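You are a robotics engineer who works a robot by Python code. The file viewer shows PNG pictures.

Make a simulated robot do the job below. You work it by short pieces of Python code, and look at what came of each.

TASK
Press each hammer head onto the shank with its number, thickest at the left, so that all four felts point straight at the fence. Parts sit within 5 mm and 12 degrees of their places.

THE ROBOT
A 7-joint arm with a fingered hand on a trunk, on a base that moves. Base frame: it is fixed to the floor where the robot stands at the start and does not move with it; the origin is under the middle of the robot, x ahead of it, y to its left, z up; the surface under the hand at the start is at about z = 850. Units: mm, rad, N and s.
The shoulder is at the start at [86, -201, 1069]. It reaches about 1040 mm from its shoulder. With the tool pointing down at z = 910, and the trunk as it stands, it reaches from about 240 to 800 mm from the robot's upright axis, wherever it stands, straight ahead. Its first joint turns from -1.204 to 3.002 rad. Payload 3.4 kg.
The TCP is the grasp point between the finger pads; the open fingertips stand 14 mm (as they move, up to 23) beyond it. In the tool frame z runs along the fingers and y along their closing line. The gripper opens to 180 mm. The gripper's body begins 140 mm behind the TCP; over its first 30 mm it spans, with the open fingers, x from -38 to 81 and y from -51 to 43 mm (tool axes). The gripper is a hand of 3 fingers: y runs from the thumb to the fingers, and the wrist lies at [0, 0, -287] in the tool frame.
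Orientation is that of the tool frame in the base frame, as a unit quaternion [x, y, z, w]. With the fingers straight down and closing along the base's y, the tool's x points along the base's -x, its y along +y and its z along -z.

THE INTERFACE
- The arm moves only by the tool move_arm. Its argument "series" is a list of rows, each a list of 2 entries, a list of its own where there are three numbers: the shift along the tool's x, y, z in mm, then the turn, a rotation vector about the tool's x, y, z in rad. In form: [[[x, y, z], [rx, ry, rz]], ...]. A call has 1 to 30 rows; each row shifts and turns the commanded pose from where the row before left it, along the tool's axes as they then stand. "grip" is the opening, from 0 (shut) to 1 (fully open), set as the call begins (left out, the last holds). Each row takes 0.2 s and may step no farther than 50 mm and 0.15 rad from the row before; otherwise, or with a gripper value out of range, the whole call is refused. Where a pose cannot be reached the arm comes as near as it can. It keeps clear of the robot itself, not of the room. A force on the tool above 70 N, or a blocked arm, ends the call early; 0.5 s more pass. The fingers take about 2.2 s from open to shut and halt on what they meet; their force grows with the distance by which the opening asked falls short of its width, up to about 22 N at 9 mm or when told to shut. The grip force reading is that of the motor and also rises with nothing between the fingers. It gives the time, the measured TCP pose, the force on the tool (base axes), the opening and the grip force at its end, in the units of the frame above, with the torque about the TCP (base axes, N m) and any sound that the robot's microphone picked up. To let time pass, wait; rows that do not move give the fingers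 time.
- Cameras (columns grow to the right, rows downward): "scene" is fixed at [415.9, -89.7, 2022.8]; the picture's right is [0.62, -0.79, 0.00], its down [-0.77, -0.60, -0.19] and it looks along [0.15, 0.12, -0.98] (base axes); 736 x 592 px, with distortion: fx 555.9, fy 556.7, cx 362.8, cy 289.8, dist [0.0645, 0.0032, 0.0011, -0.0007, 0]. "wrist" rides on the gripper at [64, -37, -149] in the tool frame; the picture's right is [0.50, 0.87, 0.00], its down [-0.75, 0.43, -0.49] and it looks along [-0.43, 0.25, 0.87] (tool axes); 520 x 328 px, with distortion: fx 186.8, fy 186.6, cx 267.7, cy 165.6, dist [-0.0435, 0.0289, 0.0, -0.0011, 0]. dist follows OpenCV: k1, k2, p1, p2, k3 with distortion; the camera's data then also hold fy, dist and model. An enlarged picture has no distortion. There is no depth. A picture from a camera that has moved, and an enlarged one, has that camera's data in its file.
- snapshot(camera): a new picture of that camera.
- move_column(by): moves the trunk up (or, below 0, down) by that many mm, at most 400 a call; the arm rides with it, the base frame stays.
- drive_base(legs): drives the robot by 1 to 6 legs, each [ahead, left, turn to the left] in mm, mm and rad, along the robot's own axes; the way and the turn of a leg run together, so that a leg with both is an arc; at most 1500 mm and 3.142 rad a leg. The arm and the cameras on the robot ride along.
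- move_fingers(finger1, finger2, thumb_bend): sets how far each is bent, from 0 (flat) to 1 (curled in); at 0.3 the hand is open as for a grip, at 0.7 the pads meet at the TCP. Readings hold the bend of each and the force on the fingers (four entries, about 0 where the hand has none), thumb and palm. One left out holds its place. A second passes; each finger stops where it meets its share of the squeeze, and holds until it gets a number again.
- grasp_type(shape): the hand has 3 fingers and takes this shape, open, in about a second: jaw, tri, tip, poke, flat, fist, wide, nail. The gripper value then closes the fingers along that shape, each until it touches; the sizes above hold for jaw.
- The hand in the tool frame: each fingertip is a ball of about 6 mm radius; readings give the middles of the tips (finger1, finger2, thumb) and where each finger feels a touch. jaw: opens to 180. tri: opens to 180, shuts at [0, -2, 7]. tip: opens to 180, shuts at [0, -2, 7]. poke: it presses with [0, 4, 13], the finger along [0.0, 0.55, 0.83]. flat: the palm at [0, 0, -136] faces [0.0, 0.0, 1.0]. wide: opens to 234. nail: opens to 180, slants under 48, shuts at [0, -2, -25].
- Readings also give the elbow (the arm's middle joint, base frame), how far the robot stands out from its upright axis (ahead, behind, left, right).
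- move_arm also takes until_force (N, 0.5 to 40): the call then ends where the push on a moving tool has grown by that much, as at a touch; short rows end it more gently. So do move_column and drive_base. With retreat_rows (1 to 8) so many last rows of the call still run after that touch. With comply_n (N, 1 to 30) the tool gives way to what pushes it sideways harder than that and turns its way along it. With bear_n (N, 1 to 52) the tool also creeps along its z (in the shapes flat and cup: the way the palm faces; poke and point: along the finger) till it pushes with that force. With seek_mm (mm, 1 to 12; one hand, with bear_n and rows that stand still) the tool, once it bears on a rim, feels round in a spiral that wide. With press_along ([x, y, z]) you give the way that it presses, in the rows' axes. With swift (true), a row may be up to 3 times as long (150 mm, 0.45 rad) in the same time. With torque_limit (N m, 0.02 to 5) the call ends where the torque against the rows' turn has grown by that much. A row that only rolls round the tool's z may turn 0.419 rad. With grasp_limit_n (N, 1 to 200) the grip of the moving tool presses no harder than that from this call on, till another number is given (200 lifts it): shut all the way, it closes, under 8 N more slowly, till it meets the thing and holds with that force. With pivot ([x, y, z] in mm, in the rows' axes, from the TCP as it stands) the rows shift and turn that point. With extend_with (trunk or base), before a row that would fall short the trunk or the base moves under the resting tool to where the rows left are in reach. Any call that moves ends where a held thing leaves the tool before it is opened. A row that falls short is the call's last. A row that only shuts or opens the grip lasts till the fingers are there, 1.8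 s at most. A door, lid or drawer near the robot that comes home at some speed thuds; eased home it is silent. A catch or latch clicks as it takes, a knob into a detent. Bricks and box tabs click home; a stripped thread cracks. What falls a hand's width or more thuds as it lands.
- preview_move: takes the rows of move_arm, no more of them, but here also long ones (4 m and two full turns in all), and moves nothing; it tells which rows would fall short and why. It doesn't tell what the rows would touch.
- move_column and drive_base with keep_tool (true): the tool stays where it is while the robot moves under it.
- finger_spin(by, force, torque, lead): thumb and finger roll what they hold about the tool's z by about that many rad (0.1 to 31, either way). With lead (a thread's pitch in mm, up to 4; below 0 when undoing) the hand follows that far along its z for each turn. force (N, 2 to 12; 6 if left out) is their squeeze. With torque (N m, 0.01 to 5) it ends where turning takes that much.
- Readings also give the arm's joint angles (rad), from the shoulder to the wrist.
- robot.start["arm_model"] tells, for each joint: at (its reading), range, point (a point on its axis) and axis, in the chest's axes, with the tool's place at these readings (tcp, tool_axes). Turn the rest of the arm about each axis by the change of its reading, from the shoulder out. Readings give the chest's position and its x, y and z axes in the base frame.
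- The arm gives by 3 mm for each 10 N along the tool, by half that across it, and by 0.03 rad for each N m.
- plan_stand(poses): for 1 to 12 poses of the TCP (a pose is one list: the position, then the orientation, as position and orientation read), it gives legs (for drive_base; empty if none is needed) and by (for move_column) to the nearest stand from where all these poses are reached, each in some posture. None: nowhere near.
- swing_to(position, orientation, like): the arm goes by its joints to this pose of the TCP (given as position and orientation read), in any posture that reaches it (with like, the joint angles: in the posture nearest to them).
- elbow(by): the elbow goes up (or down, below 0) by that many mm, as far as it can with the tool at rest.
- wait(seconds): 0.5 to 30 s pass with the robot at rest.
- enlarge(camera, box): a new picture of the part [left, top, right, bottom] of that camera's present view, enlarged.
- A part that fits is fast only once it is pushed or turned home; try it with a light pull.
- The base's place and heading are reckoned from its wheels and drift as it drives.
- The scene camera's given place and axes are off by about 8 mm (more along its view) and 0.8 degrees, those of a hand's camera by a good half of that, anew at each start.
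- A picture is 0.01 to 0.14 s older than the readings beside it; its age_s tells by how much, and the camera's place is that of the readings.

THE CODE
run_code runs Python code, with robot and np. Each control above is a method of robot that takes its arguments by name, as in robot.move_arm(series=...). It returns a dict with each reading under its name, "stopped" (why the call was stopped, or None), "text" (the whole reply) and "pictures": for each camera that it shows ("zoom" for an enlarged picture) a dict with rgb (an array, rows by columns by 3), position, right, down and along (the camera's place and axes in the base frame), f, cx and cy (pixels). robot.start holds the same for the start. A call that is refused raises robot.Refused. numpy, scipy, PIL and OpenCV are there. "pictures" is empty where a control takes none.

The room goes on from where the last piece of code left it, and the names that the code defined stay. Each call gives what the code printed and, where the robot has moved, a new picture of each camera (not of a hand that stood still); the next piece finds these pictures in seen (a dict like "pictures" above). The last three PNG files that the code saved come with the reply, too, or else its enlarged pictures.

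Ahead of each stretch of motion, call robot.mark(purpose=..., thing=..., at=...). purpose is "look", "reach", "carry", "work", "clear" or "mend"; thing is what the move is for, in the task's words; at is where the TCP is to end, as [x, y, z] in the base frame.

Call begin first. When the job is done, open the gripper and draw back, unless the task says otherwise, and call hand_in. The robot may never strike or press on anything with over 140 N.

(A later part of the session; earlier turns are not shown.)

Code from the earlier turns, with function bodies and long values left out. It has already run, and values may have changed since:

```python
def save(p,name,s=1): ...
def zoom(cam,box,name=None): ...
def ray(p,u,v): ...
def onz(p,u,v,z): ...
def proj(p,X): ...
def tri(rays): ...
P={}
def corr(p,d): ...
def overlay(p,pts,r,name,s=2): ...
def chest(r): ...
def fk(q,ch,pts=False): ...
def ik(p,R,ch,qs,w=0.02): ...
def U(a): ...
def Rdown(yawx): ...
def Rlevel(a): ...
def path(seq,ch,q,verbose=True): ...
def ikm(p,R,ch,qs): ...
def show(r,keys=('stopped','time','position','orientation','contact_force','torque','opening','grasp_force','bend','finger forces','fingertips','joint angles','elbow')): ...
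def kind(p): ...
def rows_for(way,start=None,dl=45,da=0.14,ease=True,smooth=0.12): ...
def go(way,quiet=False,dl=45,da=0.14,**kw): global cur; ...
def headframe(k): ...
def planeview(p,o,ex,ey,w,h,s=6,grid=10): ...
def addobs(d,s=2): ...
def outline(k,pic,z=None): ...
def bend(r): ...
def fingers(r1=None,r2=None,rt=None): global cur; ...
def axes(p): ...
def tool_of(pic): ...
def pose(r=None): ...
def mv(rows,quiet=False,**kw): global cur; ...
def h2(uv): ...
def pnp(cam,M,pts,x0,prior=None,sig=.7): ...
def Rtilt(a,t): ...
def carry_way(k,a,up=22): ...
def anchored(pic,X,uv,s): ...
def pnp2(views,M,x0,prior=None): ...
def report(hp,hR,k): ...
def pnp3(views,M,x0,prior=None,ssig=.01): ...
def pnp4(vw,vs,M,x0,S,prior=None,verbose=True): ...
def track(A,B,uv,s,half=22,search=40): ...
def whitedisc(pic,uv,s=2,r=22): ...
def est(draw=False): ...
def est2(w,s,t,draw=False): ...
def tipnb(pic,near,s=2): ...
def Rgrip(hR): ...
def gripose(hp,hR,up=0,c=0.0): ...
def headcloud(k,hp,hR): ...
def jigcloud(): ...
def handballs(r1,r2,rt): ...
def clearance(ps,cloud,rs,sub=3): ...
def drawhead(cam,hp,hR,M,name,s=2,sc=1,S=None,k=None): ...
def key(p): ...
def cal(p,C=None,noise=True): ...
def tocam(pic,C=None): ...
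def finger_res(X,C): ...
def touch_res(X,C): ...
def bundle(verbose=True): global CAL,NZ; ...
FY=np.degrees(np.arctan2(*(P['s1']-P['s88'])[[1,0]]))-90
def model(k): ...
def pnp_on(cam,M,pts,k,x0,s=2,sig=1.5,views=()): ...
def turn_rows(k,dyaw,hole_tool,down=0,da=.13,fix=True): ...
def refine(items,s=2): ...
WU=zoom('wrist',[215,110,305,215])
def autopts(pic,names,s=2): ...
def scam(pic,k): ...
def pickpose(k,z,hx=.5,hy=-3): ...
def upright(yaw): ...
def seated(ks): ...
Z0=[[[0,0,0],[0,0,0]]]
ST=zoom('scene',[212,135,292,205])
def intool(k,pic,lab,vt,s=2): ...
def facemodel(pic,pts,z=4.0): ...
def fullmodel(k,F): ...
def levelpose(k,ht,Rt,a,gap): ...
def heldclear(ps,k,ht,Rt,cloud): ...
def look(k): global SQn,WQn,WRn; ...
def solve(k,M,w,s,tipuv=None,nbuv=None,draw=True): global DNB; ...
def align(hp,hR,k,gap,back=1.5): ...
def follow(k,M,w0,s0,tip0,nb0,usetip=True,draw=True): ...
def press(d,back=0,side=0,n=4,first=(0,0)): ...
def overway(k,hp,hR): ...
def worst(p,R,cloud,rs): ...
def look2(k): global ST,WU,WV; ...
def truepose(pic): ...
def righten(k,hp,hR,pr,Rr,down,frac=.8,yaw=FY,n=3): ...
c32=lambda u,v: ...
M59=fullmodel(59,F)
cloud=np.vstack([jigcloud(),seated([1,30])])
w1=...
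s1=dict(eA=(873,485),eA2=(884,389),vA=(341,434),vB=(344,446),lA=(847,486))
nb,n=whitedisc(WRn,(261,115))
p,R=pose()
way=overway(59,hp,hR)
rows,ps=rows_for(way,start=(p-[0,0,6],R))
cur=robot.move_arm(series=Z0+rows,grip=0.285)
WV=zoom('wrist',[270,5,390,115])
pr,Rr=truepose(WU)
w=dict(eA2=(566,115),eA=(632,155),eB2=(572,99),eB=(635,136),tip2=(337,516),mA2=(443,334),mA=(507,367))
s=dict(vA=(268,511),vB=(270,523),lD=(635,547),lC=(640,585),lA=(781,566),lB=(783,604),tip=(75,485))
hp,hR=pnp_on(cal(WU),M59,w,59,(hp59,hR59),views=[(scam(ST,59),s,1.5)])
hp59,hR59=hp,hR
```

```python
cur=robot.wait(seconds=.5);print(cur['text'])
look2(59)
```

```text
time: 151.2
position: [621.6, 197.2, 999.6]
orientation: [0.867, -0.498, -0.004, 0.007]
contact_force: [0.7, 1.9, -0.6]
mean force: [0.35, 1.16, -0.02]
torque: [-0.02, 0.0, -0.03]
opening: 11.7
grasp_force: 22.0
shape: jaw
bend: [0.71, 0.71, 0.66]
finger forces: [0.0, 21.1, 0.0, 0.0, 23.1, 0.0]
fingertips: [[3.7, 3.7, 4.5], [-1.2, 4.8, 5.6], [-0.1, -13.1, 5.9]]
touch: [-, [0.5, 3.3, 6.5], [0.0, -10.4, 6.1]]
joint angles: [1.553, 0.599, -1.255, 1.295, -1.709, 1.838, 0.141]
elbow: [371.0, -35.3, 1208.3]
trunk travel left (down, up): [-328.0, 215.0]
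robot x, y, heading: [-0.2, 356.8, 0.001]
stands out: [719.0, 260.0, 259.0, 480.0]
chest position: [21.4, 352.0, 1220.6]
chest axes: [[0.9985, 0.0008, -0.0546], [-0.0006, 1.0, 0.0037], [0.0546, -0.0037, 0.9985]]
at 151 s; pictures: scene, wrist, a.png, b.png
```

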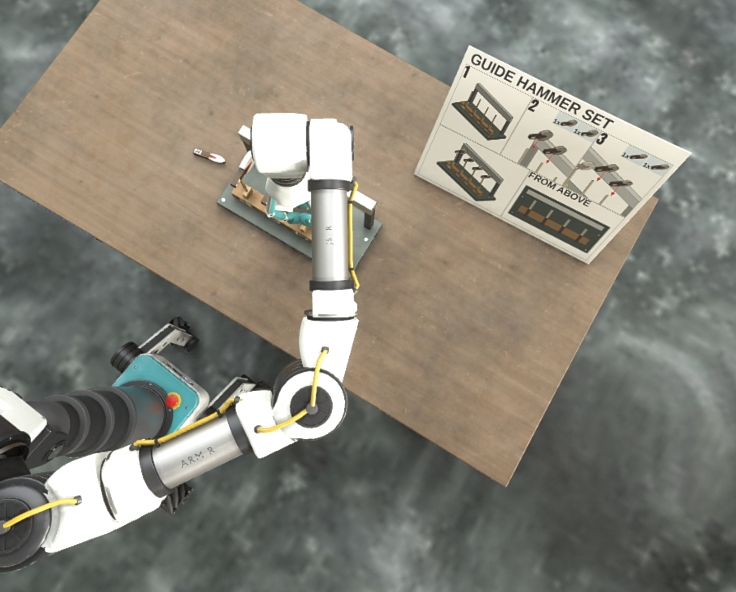

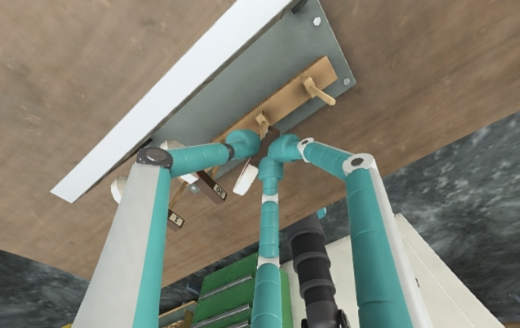

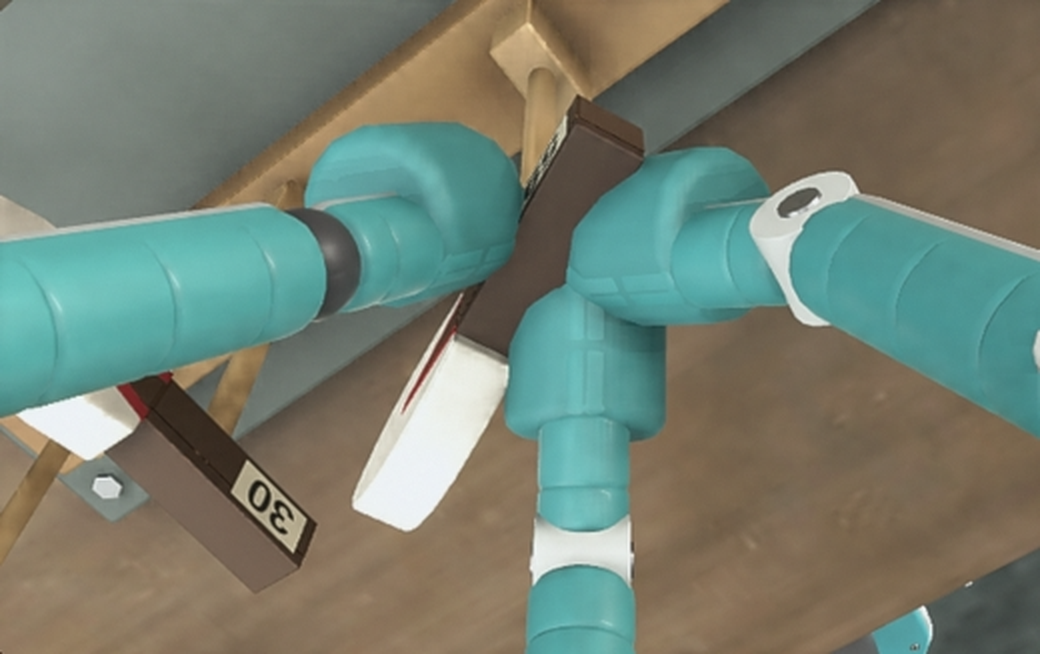

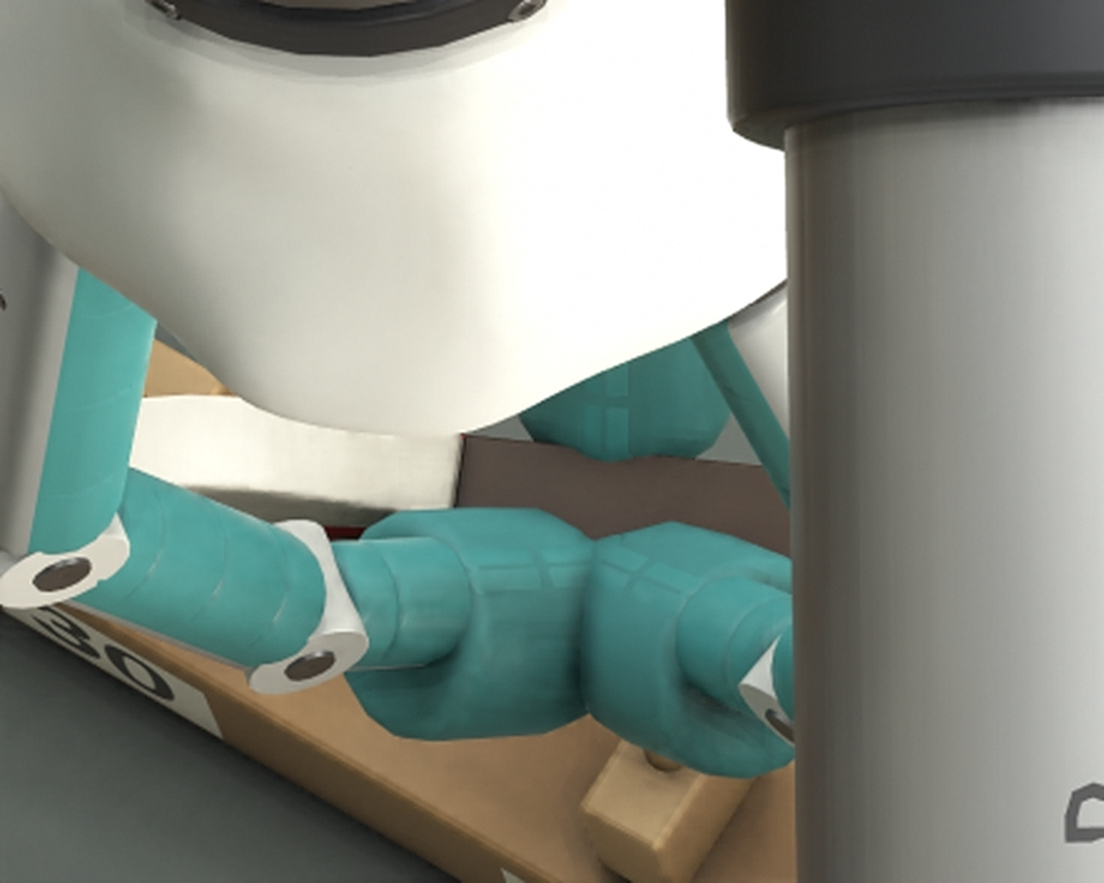

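```python
refine([(WU,'b59',542,79),(WU,'boltFL',106,485)])
pr,Rr=truepose(WU)
w=dict(eA2=(576,115),eA=(643,157),eB2=(578,94),eB=(642,131),vA2=(403,412),mA2=(456,334))
hp,hR=pnp_on(cal(WU),M59,w,59,(hp59,hR59))
print(pr,'head in tool',Rr.T@(hp-pr),'tip in tool',Rr.T@(P['s59']-pr),np.degrees(np.arctan2(Rr[1,0],Rr[0,0]))+180)
drawhead(cal(WU),hp,hR,M59,'a.png',2,1,P['s59'],59);drawhead(scam(ST,59),hp,hR,M59,'b.png',1.5,1,P['s59'],59)
```

```text
pose fix [-1.23  1.22 -0.16  0.03  0.08  0.11] res mm [-0.3  0.   0.2  0.1]
pos [623.85 200.38 993.42] +- [0.33 0.21 0.93] rot+- [0.78 1.32 0.33] rms 1.31 off [-0.37  0.08]
yaw 121.6 lean: to thumb side 3.4, to tail -0.4; depth 4.2
[620.61 198.14 999.68] head in tool [-0.31 -4.05  6.18] tip in tool [-0.02 -4.15  7.86] 120.32173231253421
at 151 s; pictures: a.png, b.png
```

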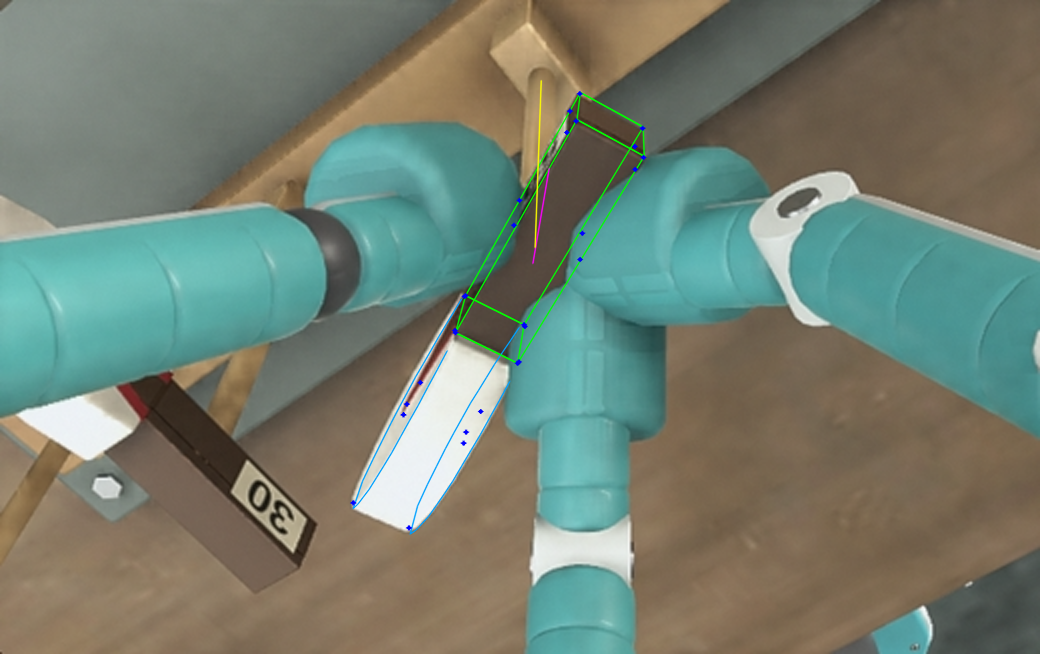

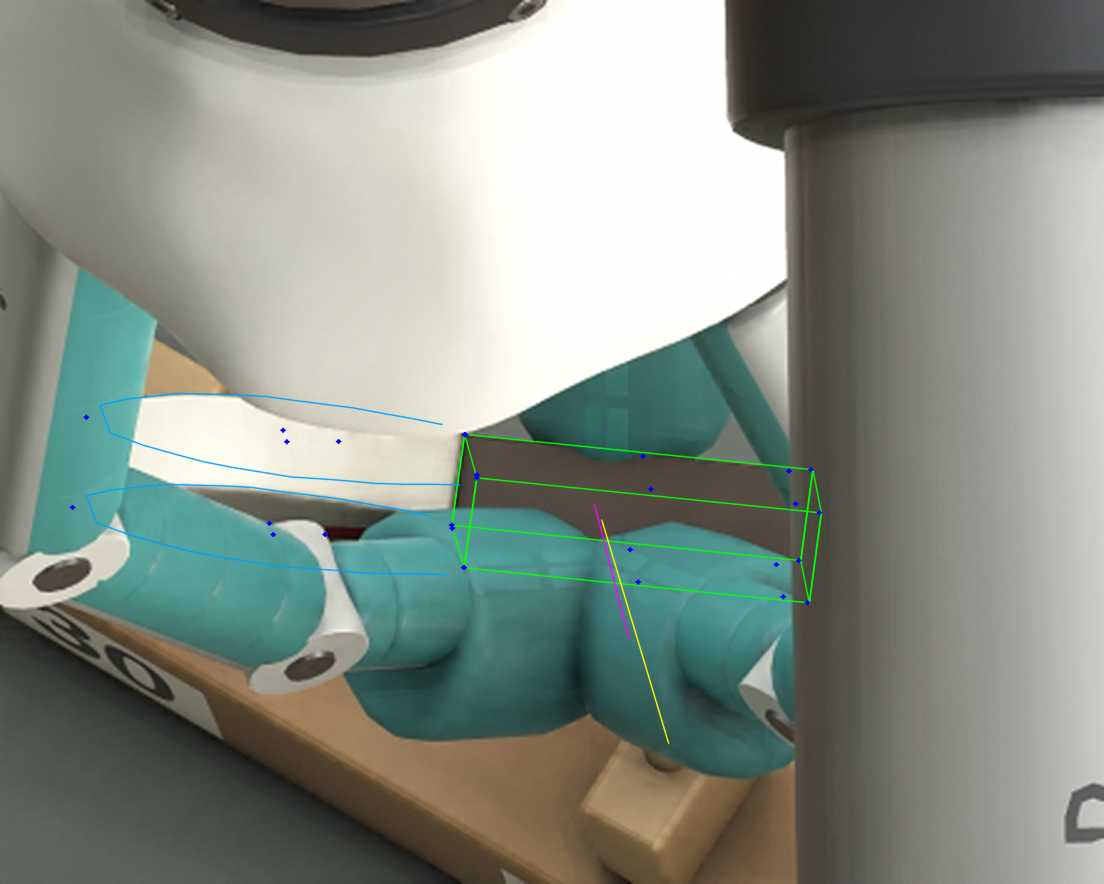

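```python
rows=turn_rows(59,7.2-121.7,np.array([0.0,-4.3,7.5]),down=2.0,fix=False)
print(robot.preview_move(series=rows)['text'][:100])
robot.mark(purpose='work',thing='hammer head 59',at=[624,204,998])
cur=robot.move_arm(series=rows,torque_limit=.2);print(cur['text'])
look2(59)
```

```text
every row is in reach
fingertips at the last pose, as now bent (base frame): [[621.0, 209.0, 995.0],
time: 155.2
position: [624.6, 206.2, 999.6]
orientation: [-0.048, 0.999, 0.007, 0.0]
contact_force: [0.6, 0.1, 3.8]
torque: [0.02, 0.0, -0.01]
opening: 11.6
grasp_force: 21.9
shape: jaw
bend: [0.71, 0.71, 0.66]
finger forces: [0.1, 26.2, 0.1, 0.0, 23.3, 0.1]
fingertips: [[2.5, 3.7, 4.2], [-0.8, 3.9, 5.9], [-0.1, -13.1, 5.9]]
touch: [-, [0.3, 2.6, 5.6], [0.5, -10.4, 6.0]]
joint angles: [1.562, 0.602, -1.272, 1.297, -1.684, 1.803, 2.15]
elbow: [373.6, -37.3, 1210.3]
joints allow a turn about the tool's z of: [0.873, -5.061]
trunk travel left (down, up): [-328.0, 215.0]
robot x, y, heading: [-0.1, 356.8, 0.001]
stands out: [717.0, 260.0, 259.0, 480.0]
chest position: [20.6, 351.6, 1220.1]
chest axes: [[0.9985, 0.0007, -0.0541], [-0.0005, 1.0, 0.004], [0.0541, -0.004, 0.9985]]
at 155 s; pictures: scene, wrist, a.png, b.png
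```

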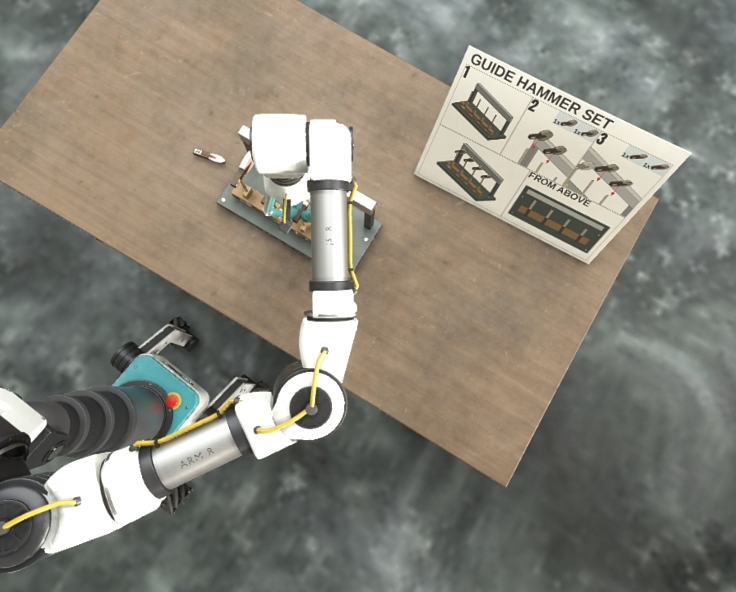

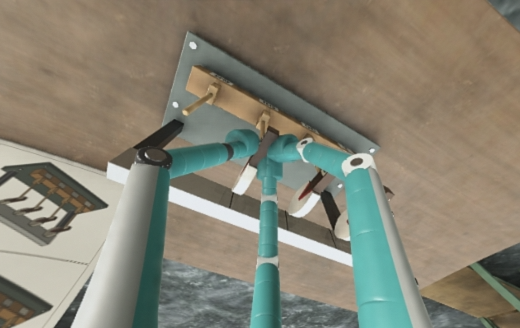

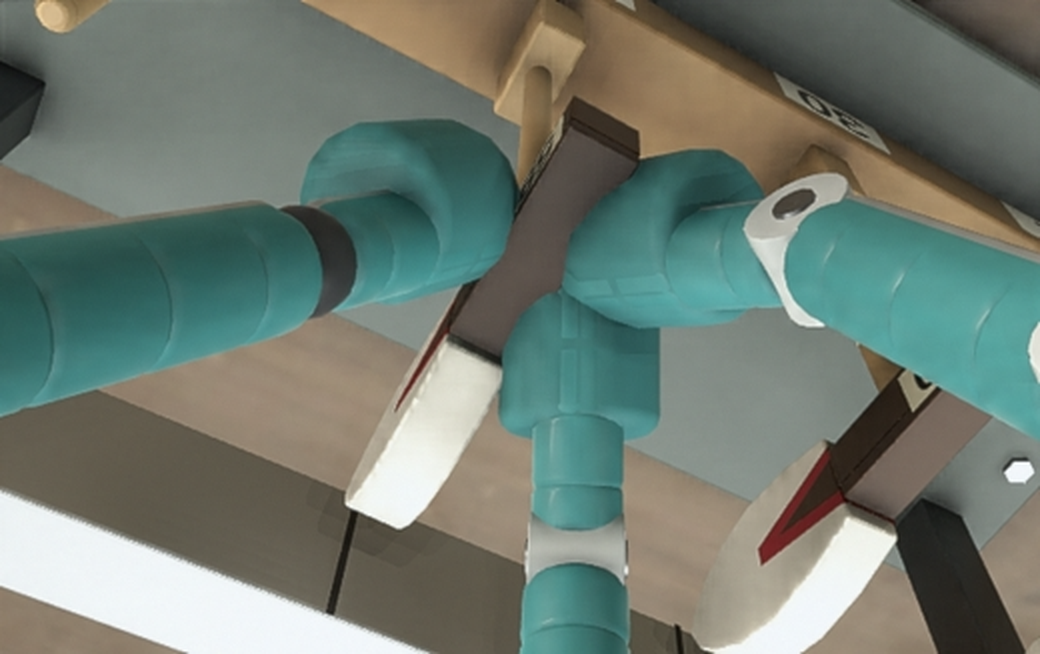

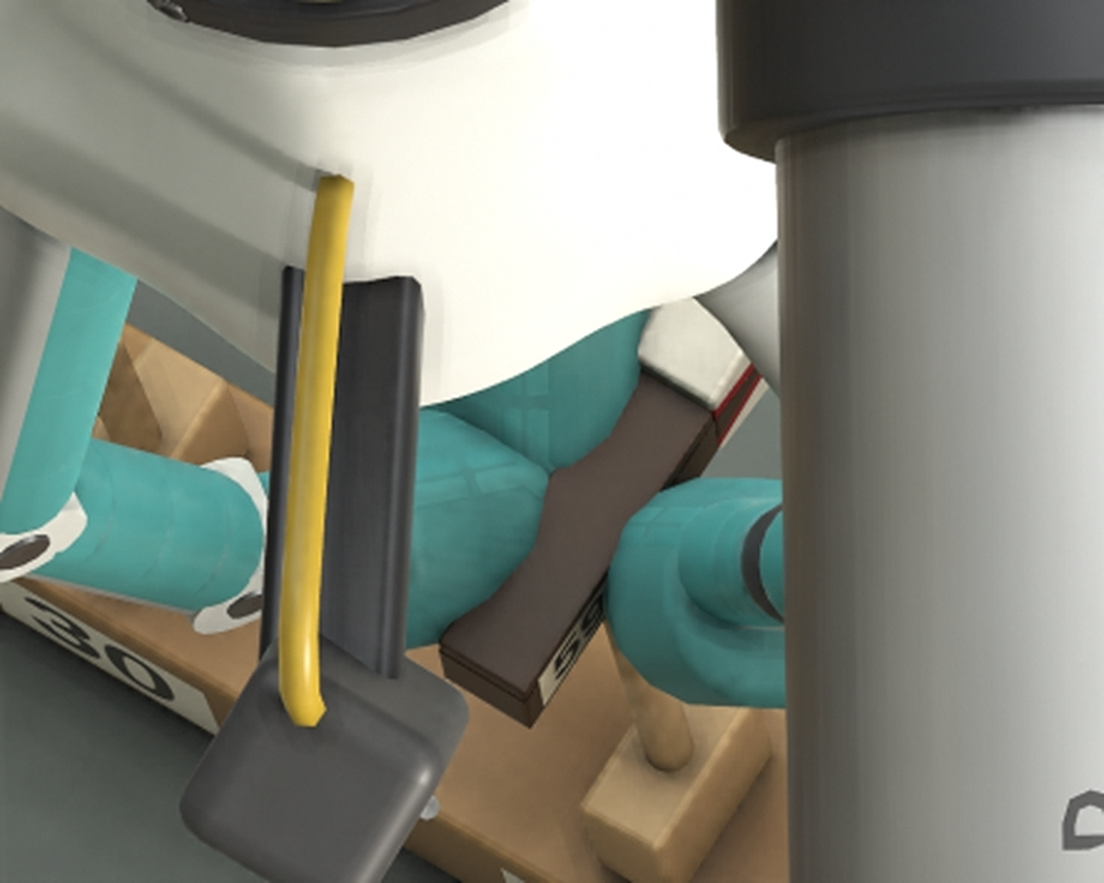

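```python
refine([(WU,'b59',538,76),(WU,'s88',51,14),(WU,'boltBL',1018,470),(WU,'m59top',331,613)])
pr,Rr=truepose(WU)
w=dict(eA2=(567,120),eA=(637,161),eB2=(573,96),eB=(638,132),vA2=(396,410),mA2=(449,334))
s=dict(eA=(440,643),eA2=(526,694),eB2=(530,728),eB=(444,679),lA2=(538,682),lB2=(544,707),mA2=(712,413))
hp,hR=pnp_on(cal(WU),M59,w,59,(P['s59']+[0,0,2],upright(FY)),views=[(scam(ST,59),s,1.5)])
print(pr,'head in tool',Rr.T@(hp-pr),'tip in tool',Rr.T@(P['s59']-pr),np.degrees(np.arctan2(Rr[1,0],Rr[0,0]))+180)
drawhead(cal(WU),hp,hR,M59,'a.png',2,1,P['s59'],59);drawhead(scam(ST,59),hp,hR,M59,'b.png',1.5,1,P['s59'],59)
```

```text
pose fix [ 0.14 -1.29  0.27  0.04 -0.03 -0.04] res mm [ 0.1  0.4 -0.2 -0.2  0.1  0.  -0.  -0.2]
pos [623.88 199.83 994.91] +- [0.2  0.18 0.71] rot+- [0.75 0.58 0.24] rms 1.31 off [-0.33 -0.14]
yaw 6.6 lean: to thumb side 3.6, to tail -2.1; depth 2.7
[ 623.27  204.9  1000.07] head in tool [-0.13 -5.19  5.07] tip in tool [-0.35 -4.92  8.25] 5.4231114291551705
at 155 s; pictures: a.png, b.png
```

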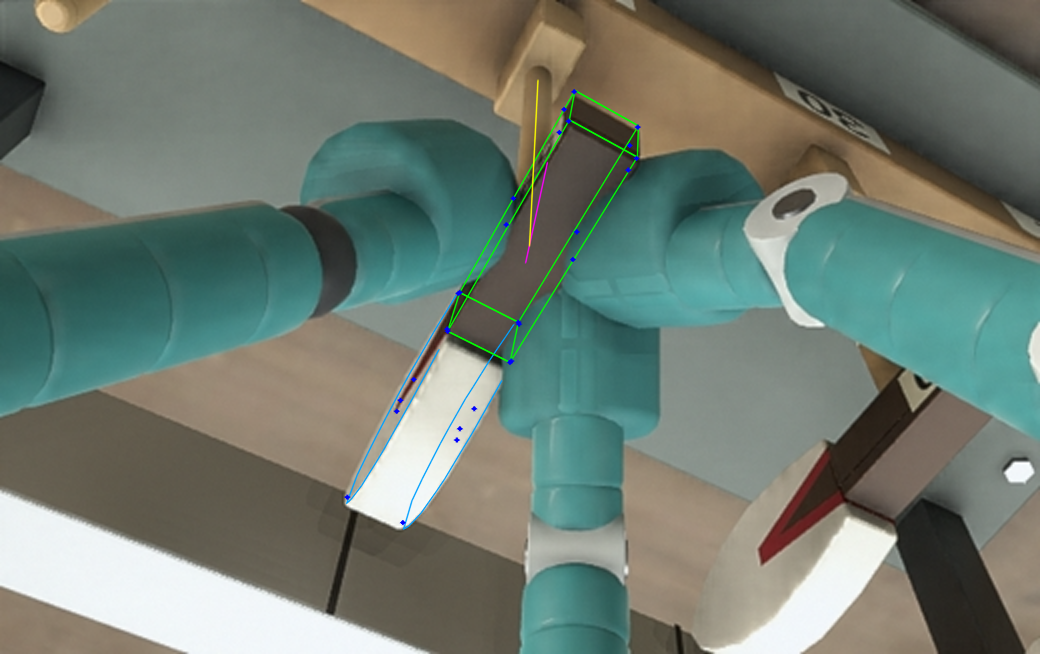

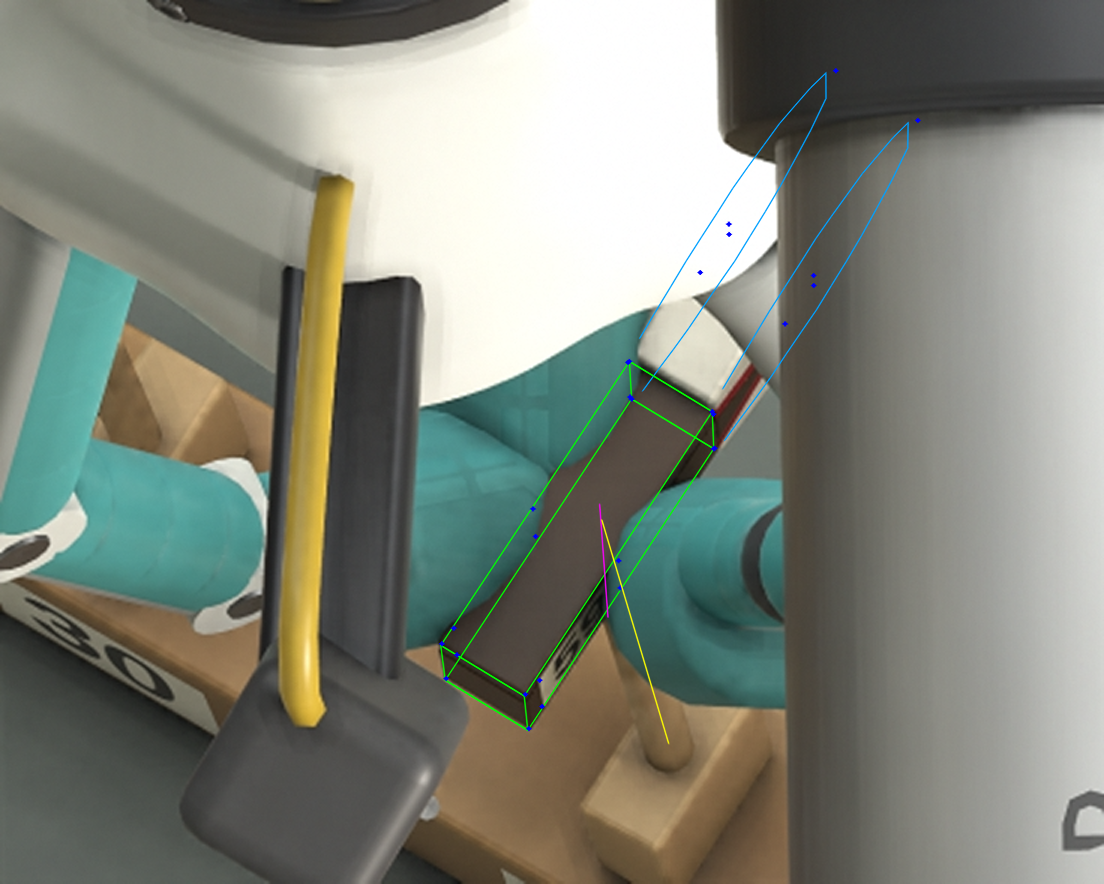

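```python
robot.mark(purpose='work',thing='hammer head 59',at=[624,205,993])
d=np.array([0,0,-1.])-.04*U(FY)+.07*U(FY+90);d/=np.linalg.norm(d)
mv([(0,0,0)]*8,bear_n=17,press_along=(Rr.T@d).tolist(),quiet=True);print(cur['text'])
look2(59)
```

```text
time: 157.2
position: [624.6, 205.6, 993.1]
orientation: [-0.047, 0.999, 0.006, 0.002]
contact_force: [-0.3, -3.5, 15.3]
mean force: [0.27, -2.36, 10.33]
torque: [-0.09, -0.02, 0.0]
opening: 12.1
grasp_force: 22.0
shape: jaw
bend: [0.71, 0.71, 0.66]
finger forces: [0.1, 27.7, 0.0, 0.0, 25.4, 0.0]
fingertips: [[2.4, 2.8, 3.7], [-0.4, 2.6, 4.9], [0.1, -14.1, 5.4]]
touch: [-, [0.0, 1.9, 6.6], [-0.1, -11.4, 5.4]]
joint angles: [1.55, 0.602, -1.276, 1.299, -1.693, 1.789, 2.152]
elbow: [372.4, -35.6, 1204.2]
joints allow a turn about the tool's z of: [0.873, -5.061]
trunk travel left (down, up): [-328.0, 215.0]
robot x, y, heading: [-0.1, 356.8, 0.001]
stands out: [715.0, 260.0, 259.0, 480.0]
chest position: [18.2, 351.6, 1219.9]
chest axes: [[0.9986, 0.0007, -0.0525], [-0.0005, 1.0, 0.0042], [0.0525, -0.0042, 0.9986]]
heard: snap
at 157 s; pictures: scene, wrist, a.png, b.png
```

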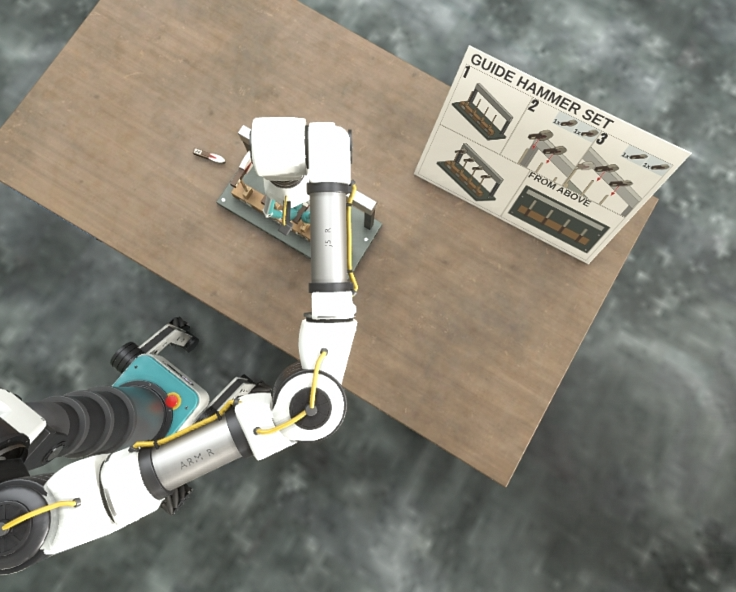

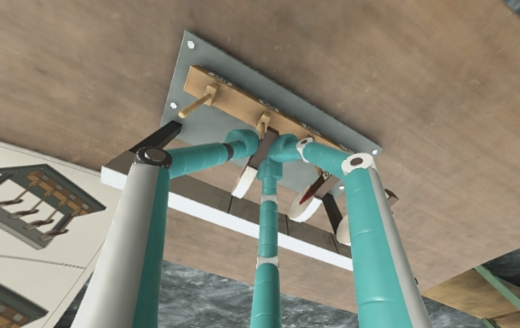

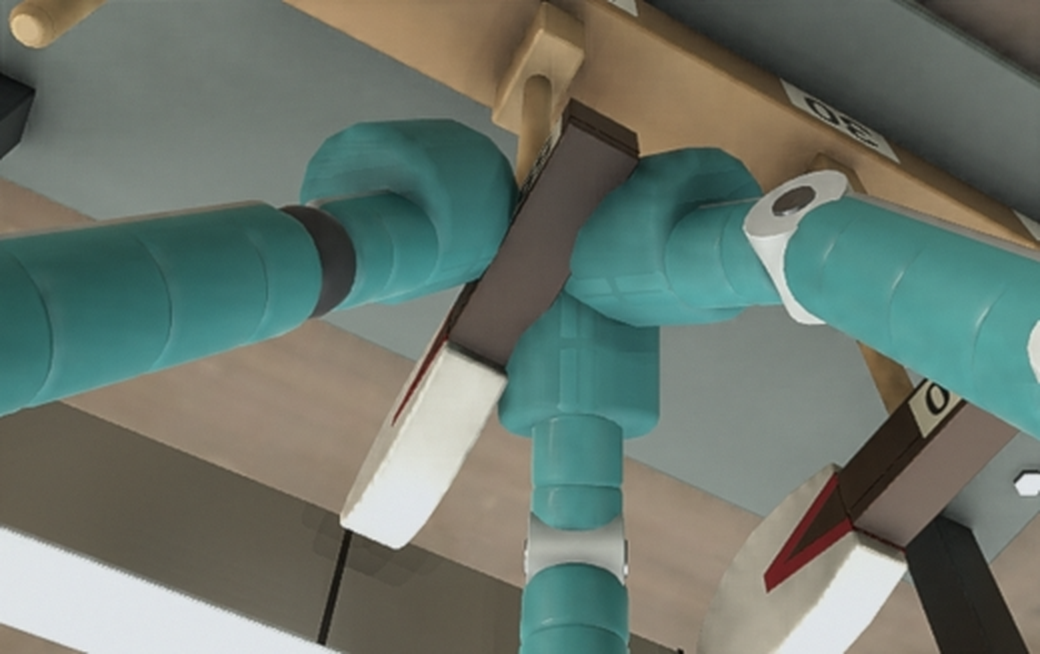

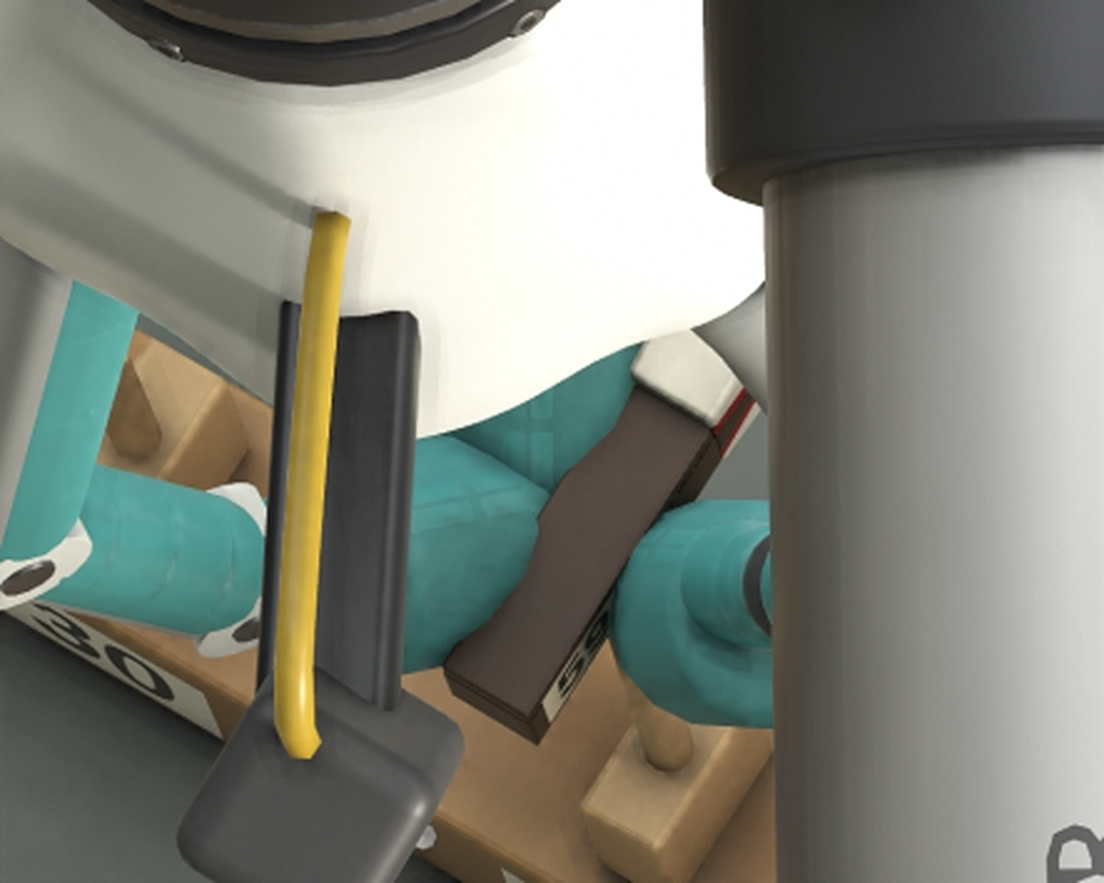

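```python
refine([(WU,'b59',537,85),(WU,'s88',26,29),(WU,'boltBL',1029,483),(WU,'m59top',322,642)])
pr,Rr=truepose(WU)
w=dict(eA2=(565,118),eA=(636,160),eB2=(571,98),eB=(636,134),vA2=(392,425),mA2=(447,341))
s=dict(eA=(443,666),eA2=(529,717),eB2=(537,745),eB=(451,696),lA2=(542,701),lB2=(551,723),mA2=(711,430))
hp,hR=pnp_on(cal(WU),M59,w,59,(P['s59']+[0,0,-3],upright(FY)),views=[(scam(ST,59),s,1.5)])
g,Rg=pickpose(88,878,hx=.7,hy=-.8);p,R=pose();print(g,p)
way=[(p+[0,0,34],Rdown(190)),(np.array([620,260,1052.]),Rdown(255)),(np.array([615,370,1058.]),Rdown(335)),(np.array([618,465,1020.]),Rdown(410)),(g+[-1,0,45],Rdown(458)),(g,Rg)]
rows,ps=rows_for(way,start=(p-[0,0,5],R),da=.143)
print(len(rows))
big=rows_for(way,start=(p-[0,0,5],R),dl=90,da=.3)[0];print(len(big),robot.preview_move(series=big)['text'])
cloud=np.vstack([jigcloud(),seated([1,30,59])])
print(clearance(ps,cloud,(38,38,38)))
print(clearance([(p-[0,0,6],R)],np.vstack([jigcloud(),seated([1,30])]),(32,32,32),sub=1))
```

```text
pose fix [-0.12 -1.19  0.22  0.04 -0.02 -0.05] res mm [ 0.1  0.4 -0.2 -0.3  0.  -0.  -0.1 -0.2]
pos [623.61 199.89 990.3 ] +- [0.19 0.17 0.64] rot+- [0.74 0.61 0.24] rms 1.3 off [-0.39 -0.03]
yaw 6.8 lean: to thumb side 3.9, to tail 1.5; depth 7.3
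[625.92 485.95 878.  ] [623.09 206.45 992.81]
35
17 every row is in reach
fingertips at the last pose, as now bent (base frame): [[626.0, 490.0, 873.0], [627.0, 486.0, 872.0], [611.0, 482.0, 871.0]]
[12, 23, 26, 26, 28, 31, 35, 38, 40, 37, 37, 39, 42, 38, 38, 39, 44, 40, 38, 37, 39, 38, 37, 39, 46, 57, 61, 55, 47, 44, 40, 36, 31, 33, 37]
[19]
at 157 s; pictures: scene, wrist
```

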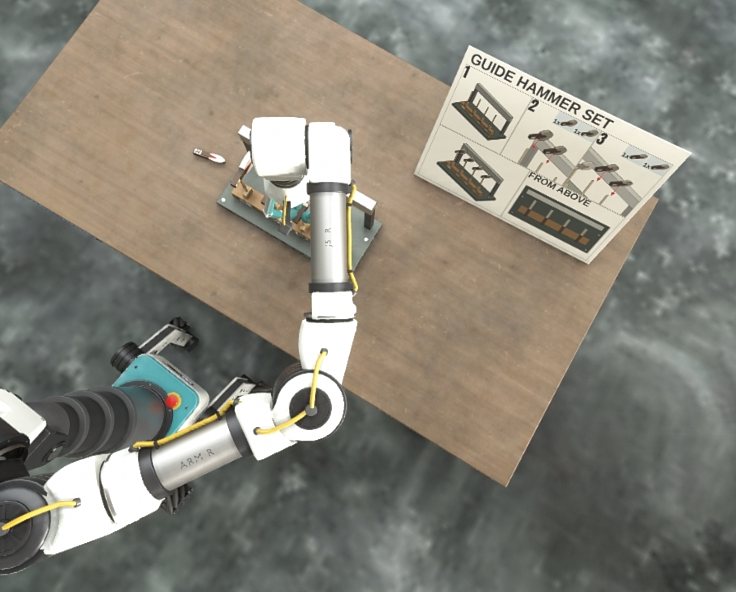

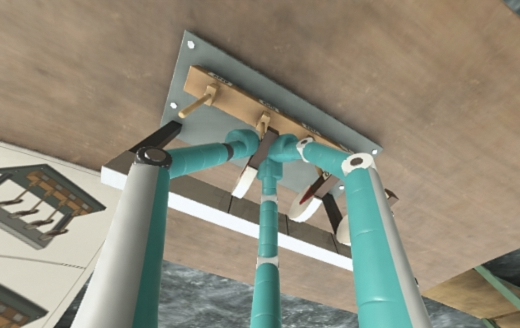

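```python
robot.mark(purpose='clear',thing='hammer head 59',at=[623,206,1027])
cur=robot.move_arm(series=[[[0,0,-2.5],[0,0,0]]]+Z0,grip=0.28);p,R=pose();print(p,cur['contact_force'],cur['fingertips'],cur['stopped'])
robot.mark(purpose='reach',thing='hammer head 88',at=g.round().tolist())
way=[(p+[0,0,40],Rdown(188)),(np.array([620,260,1052.]),Rdown(255)),(np.array([615,370,1058.]),Rdown(335)),(np.array([618,468,1020.]),Rdown(410)),(g+[-1,0,45],Rdown(458)),(g,Rg)]
rows,ps=rows_for(way,dl=30,da=.185);print(len(rows),clearance(ps,cloud,(38,38,38)))
assert len(rows)<=30
cur=robot.move_arm(series=rows,grip=0.33,swift=True);show(cur);print(pose()[0]-g)
WN=zoom('wrist',[222,118,290,202]);save(WN,'a.png',2)
u,v=proj(cal(robot.start['pictures']['scene']),P['s59']);u=int(u);v=int(v)
SA=zoom('scene',[u-45,v-45,u+45,v+25]);save(SA,'b.png',1.5)
```

```text
[621.82 206.54 986.59] [-0.3, 0.2, -0.4] [[16.9, 11.2, 6.5], [-17.1, 12.0, 6.8], [0.3, -29.9, 7.7]] None
29 [12, 17, 26, 25, 27, 31, 36, 39, 37, 38, 43, 38, 38, 41, 40, 38, 37, 39, 38, 41, 53, 63, 54, 46, 41, 35, 30, 33, 38]
stopped None; time 164.8; position [626.9, 488.1, 879.3]; orientation [0.584, 0.812, 0.002, -0.002]; contact_force [0.1, -1.1, -0.1]; torque [0.02, 0.0, 0.0]; opening 58.6; grasp_force 0.1; bend [0.57, 0.57, 0.57]; finger forces [0.0, 0.0, 0.0, 0.0, 0.0, 0.0]; fingertips [[30.3, 17.9, 7.2], [-31.0, 17.8, 7.2], [0.7, -35.6, 7.4]]; joint angles [1.515, -0.023, -1.531, 0.84, -1.676, 1.529, -2.601]; elbow [417.0, 197.0, 1188.9]; 
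[0.11 1.8  0.4 ]
at 165 s; pictures: scene, wrist, a.png, b.png
```

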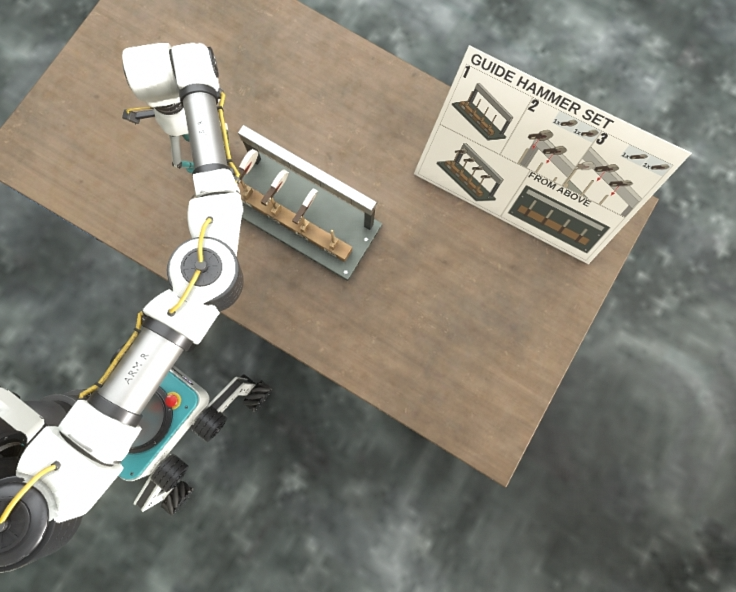

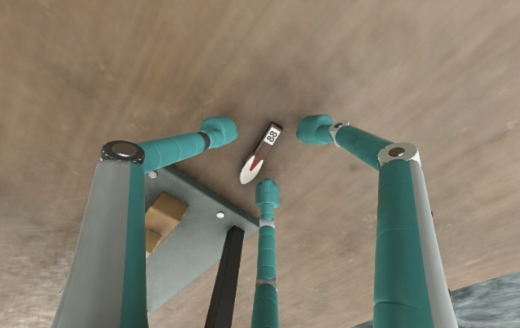

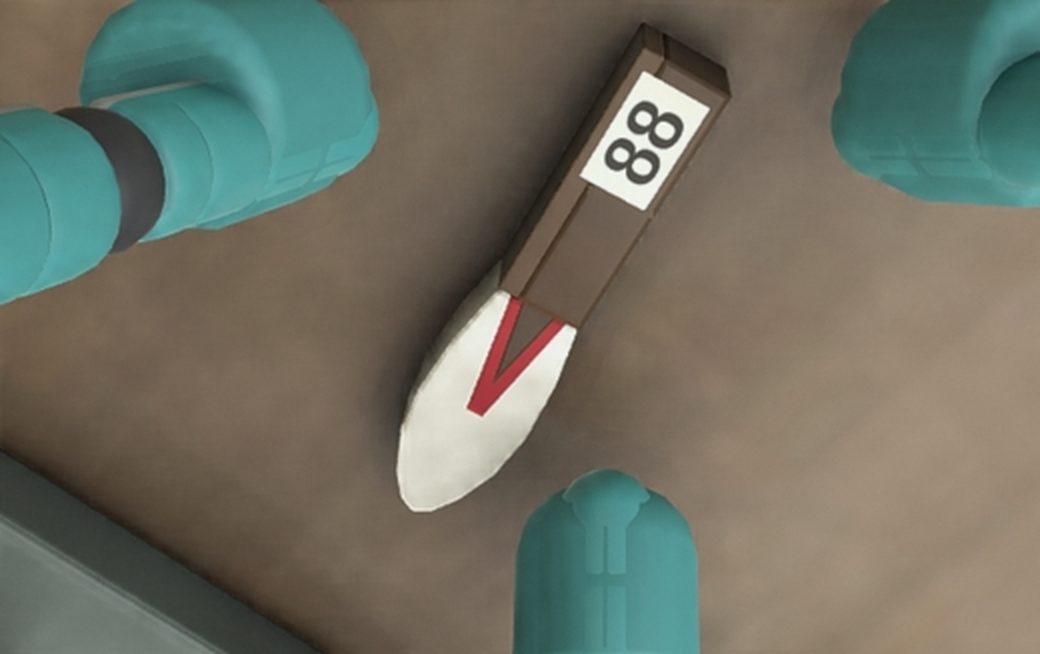

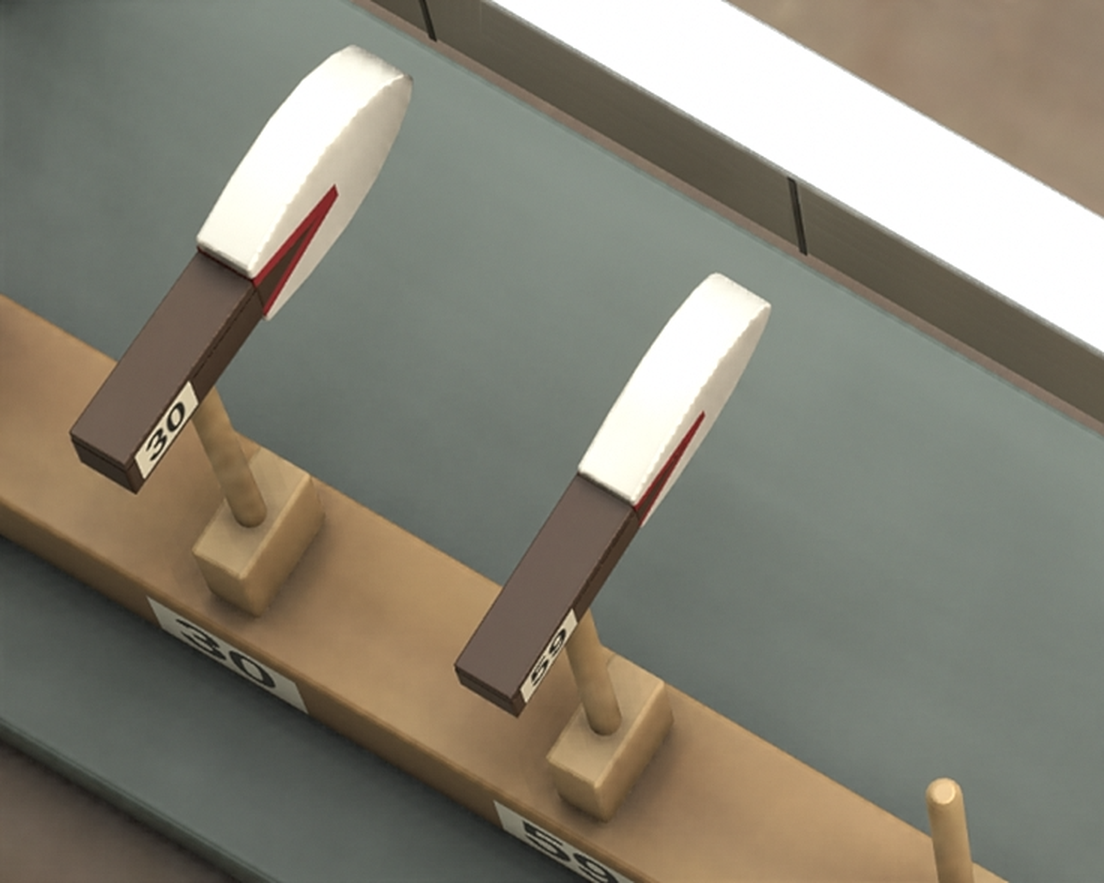

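```python
hole,ang,z=intool(88,WN,(645,141.5),(475,412.5))
s=dict(eA=(454,666),eA2=(509,698),eB2=(517,717),eB=(461,685),lA2=(520,687),lB2=(526,703),lD2=(572,610),lC2=(578,625),vA2=(702,411),vB2=(705,417),mA2=(634,507),mA=(579,474))
hp59,hR59=pnp_on(scam(SA,59),M59,s,59,(P['s59']-[0,0,3],upright(FY)),s=1.5)
drawhead(scam(SA,59),hp59,hR59,M59,'b.png',1.5,1,P['s59'],59)
```

```text
z 18.048078155407666 len 43.42556918643226 expected 43.02021060160763 hole [-0.22 -1.08 18.05] angle 0.34721013989945493
pos [623.89 200.   988.74] +- [0.24 0.32 1.18] rot+- [0.98 0.83 0.28] rms 0.65 off [-0.02 -0.05]
yaw 6.0 lean: to thumb side 1.6, to tail 2.6; depth 8.9
at 165 s; pictures: b.png
```

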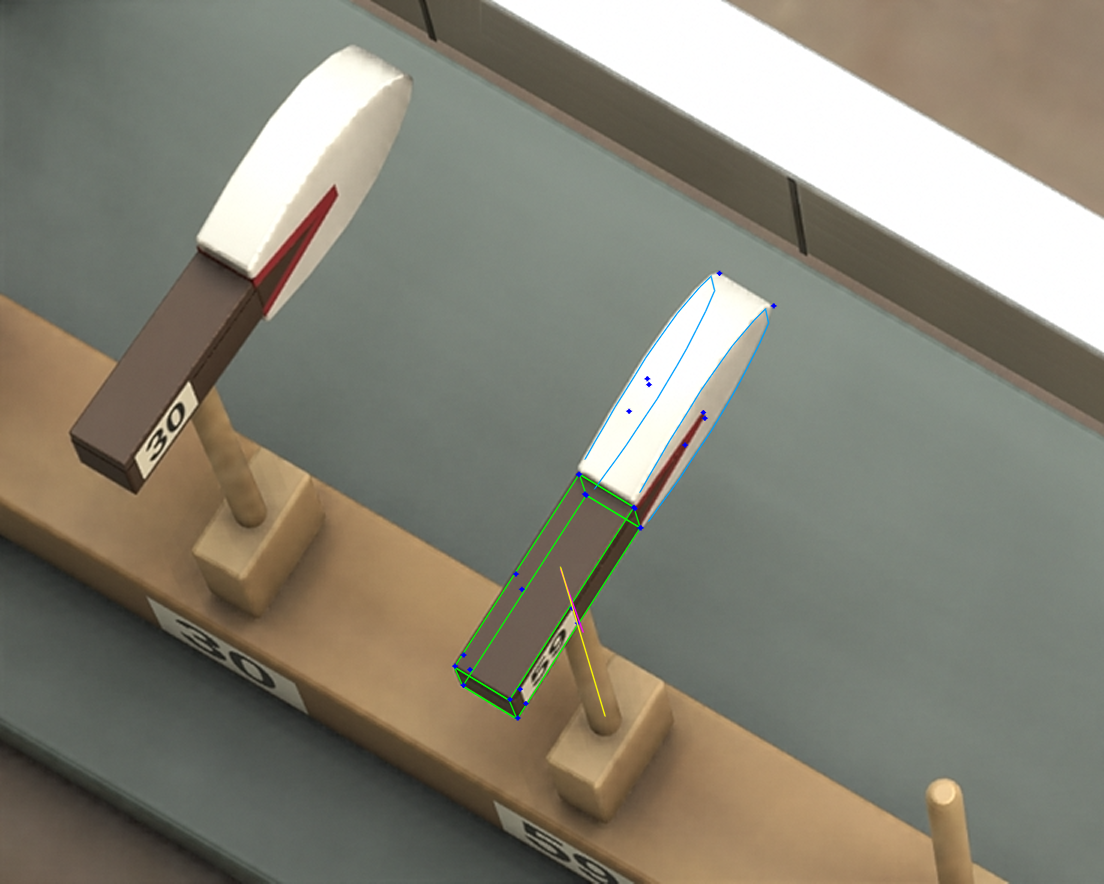

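```python
d=hole[:2]-[.7,-.3]
robot.mark(purpose='reach',thing='hammer head 88',at=[626,486,864.5])
mv([(d[0]*.6,d[1]*.6,5),(d[0]*.4,d[1]*.4,4),(0,0,3),(0,0,2),(0,0,2),(0,0,2)],until_force=2.5)
WN=zoom('wrist',[222,118,290,202]);save(WN,'a.png',2)
```

```text
stopped stopped in row 6: the force on the tool changed by as much as was asked; the commanded pose now lies on the row's line, as far along as the tool got; time 166.7; position [627.7, 485.4, 864.5]; orientation [0.585, 0.811, 0.002, -0.002]; contact_force [-0.2, 0.3, 0.5]; torque [0.01, 0.0, -0.02]; opening 58.9; grasp_force 0.0; bend [0.57, 0.57, 0.57]; finger forces [0.0, 0.4, 0.1, 0.0, 0.5, 0.0]; fingertips [[30.3, 17.9, 7.2], [-31.0, 17.8, 7.2], [0.7, -35.6, 7.4]]; joint angles [1.496, -0.021, -1.541, 0.836, -1.684, 1.51, -2.606]; elbow [416.6, 194.8, 1179.6]; 
pic pose [627.07 484.65 863.07]
at 167 s; pictures: scene, wrist, a.png
```

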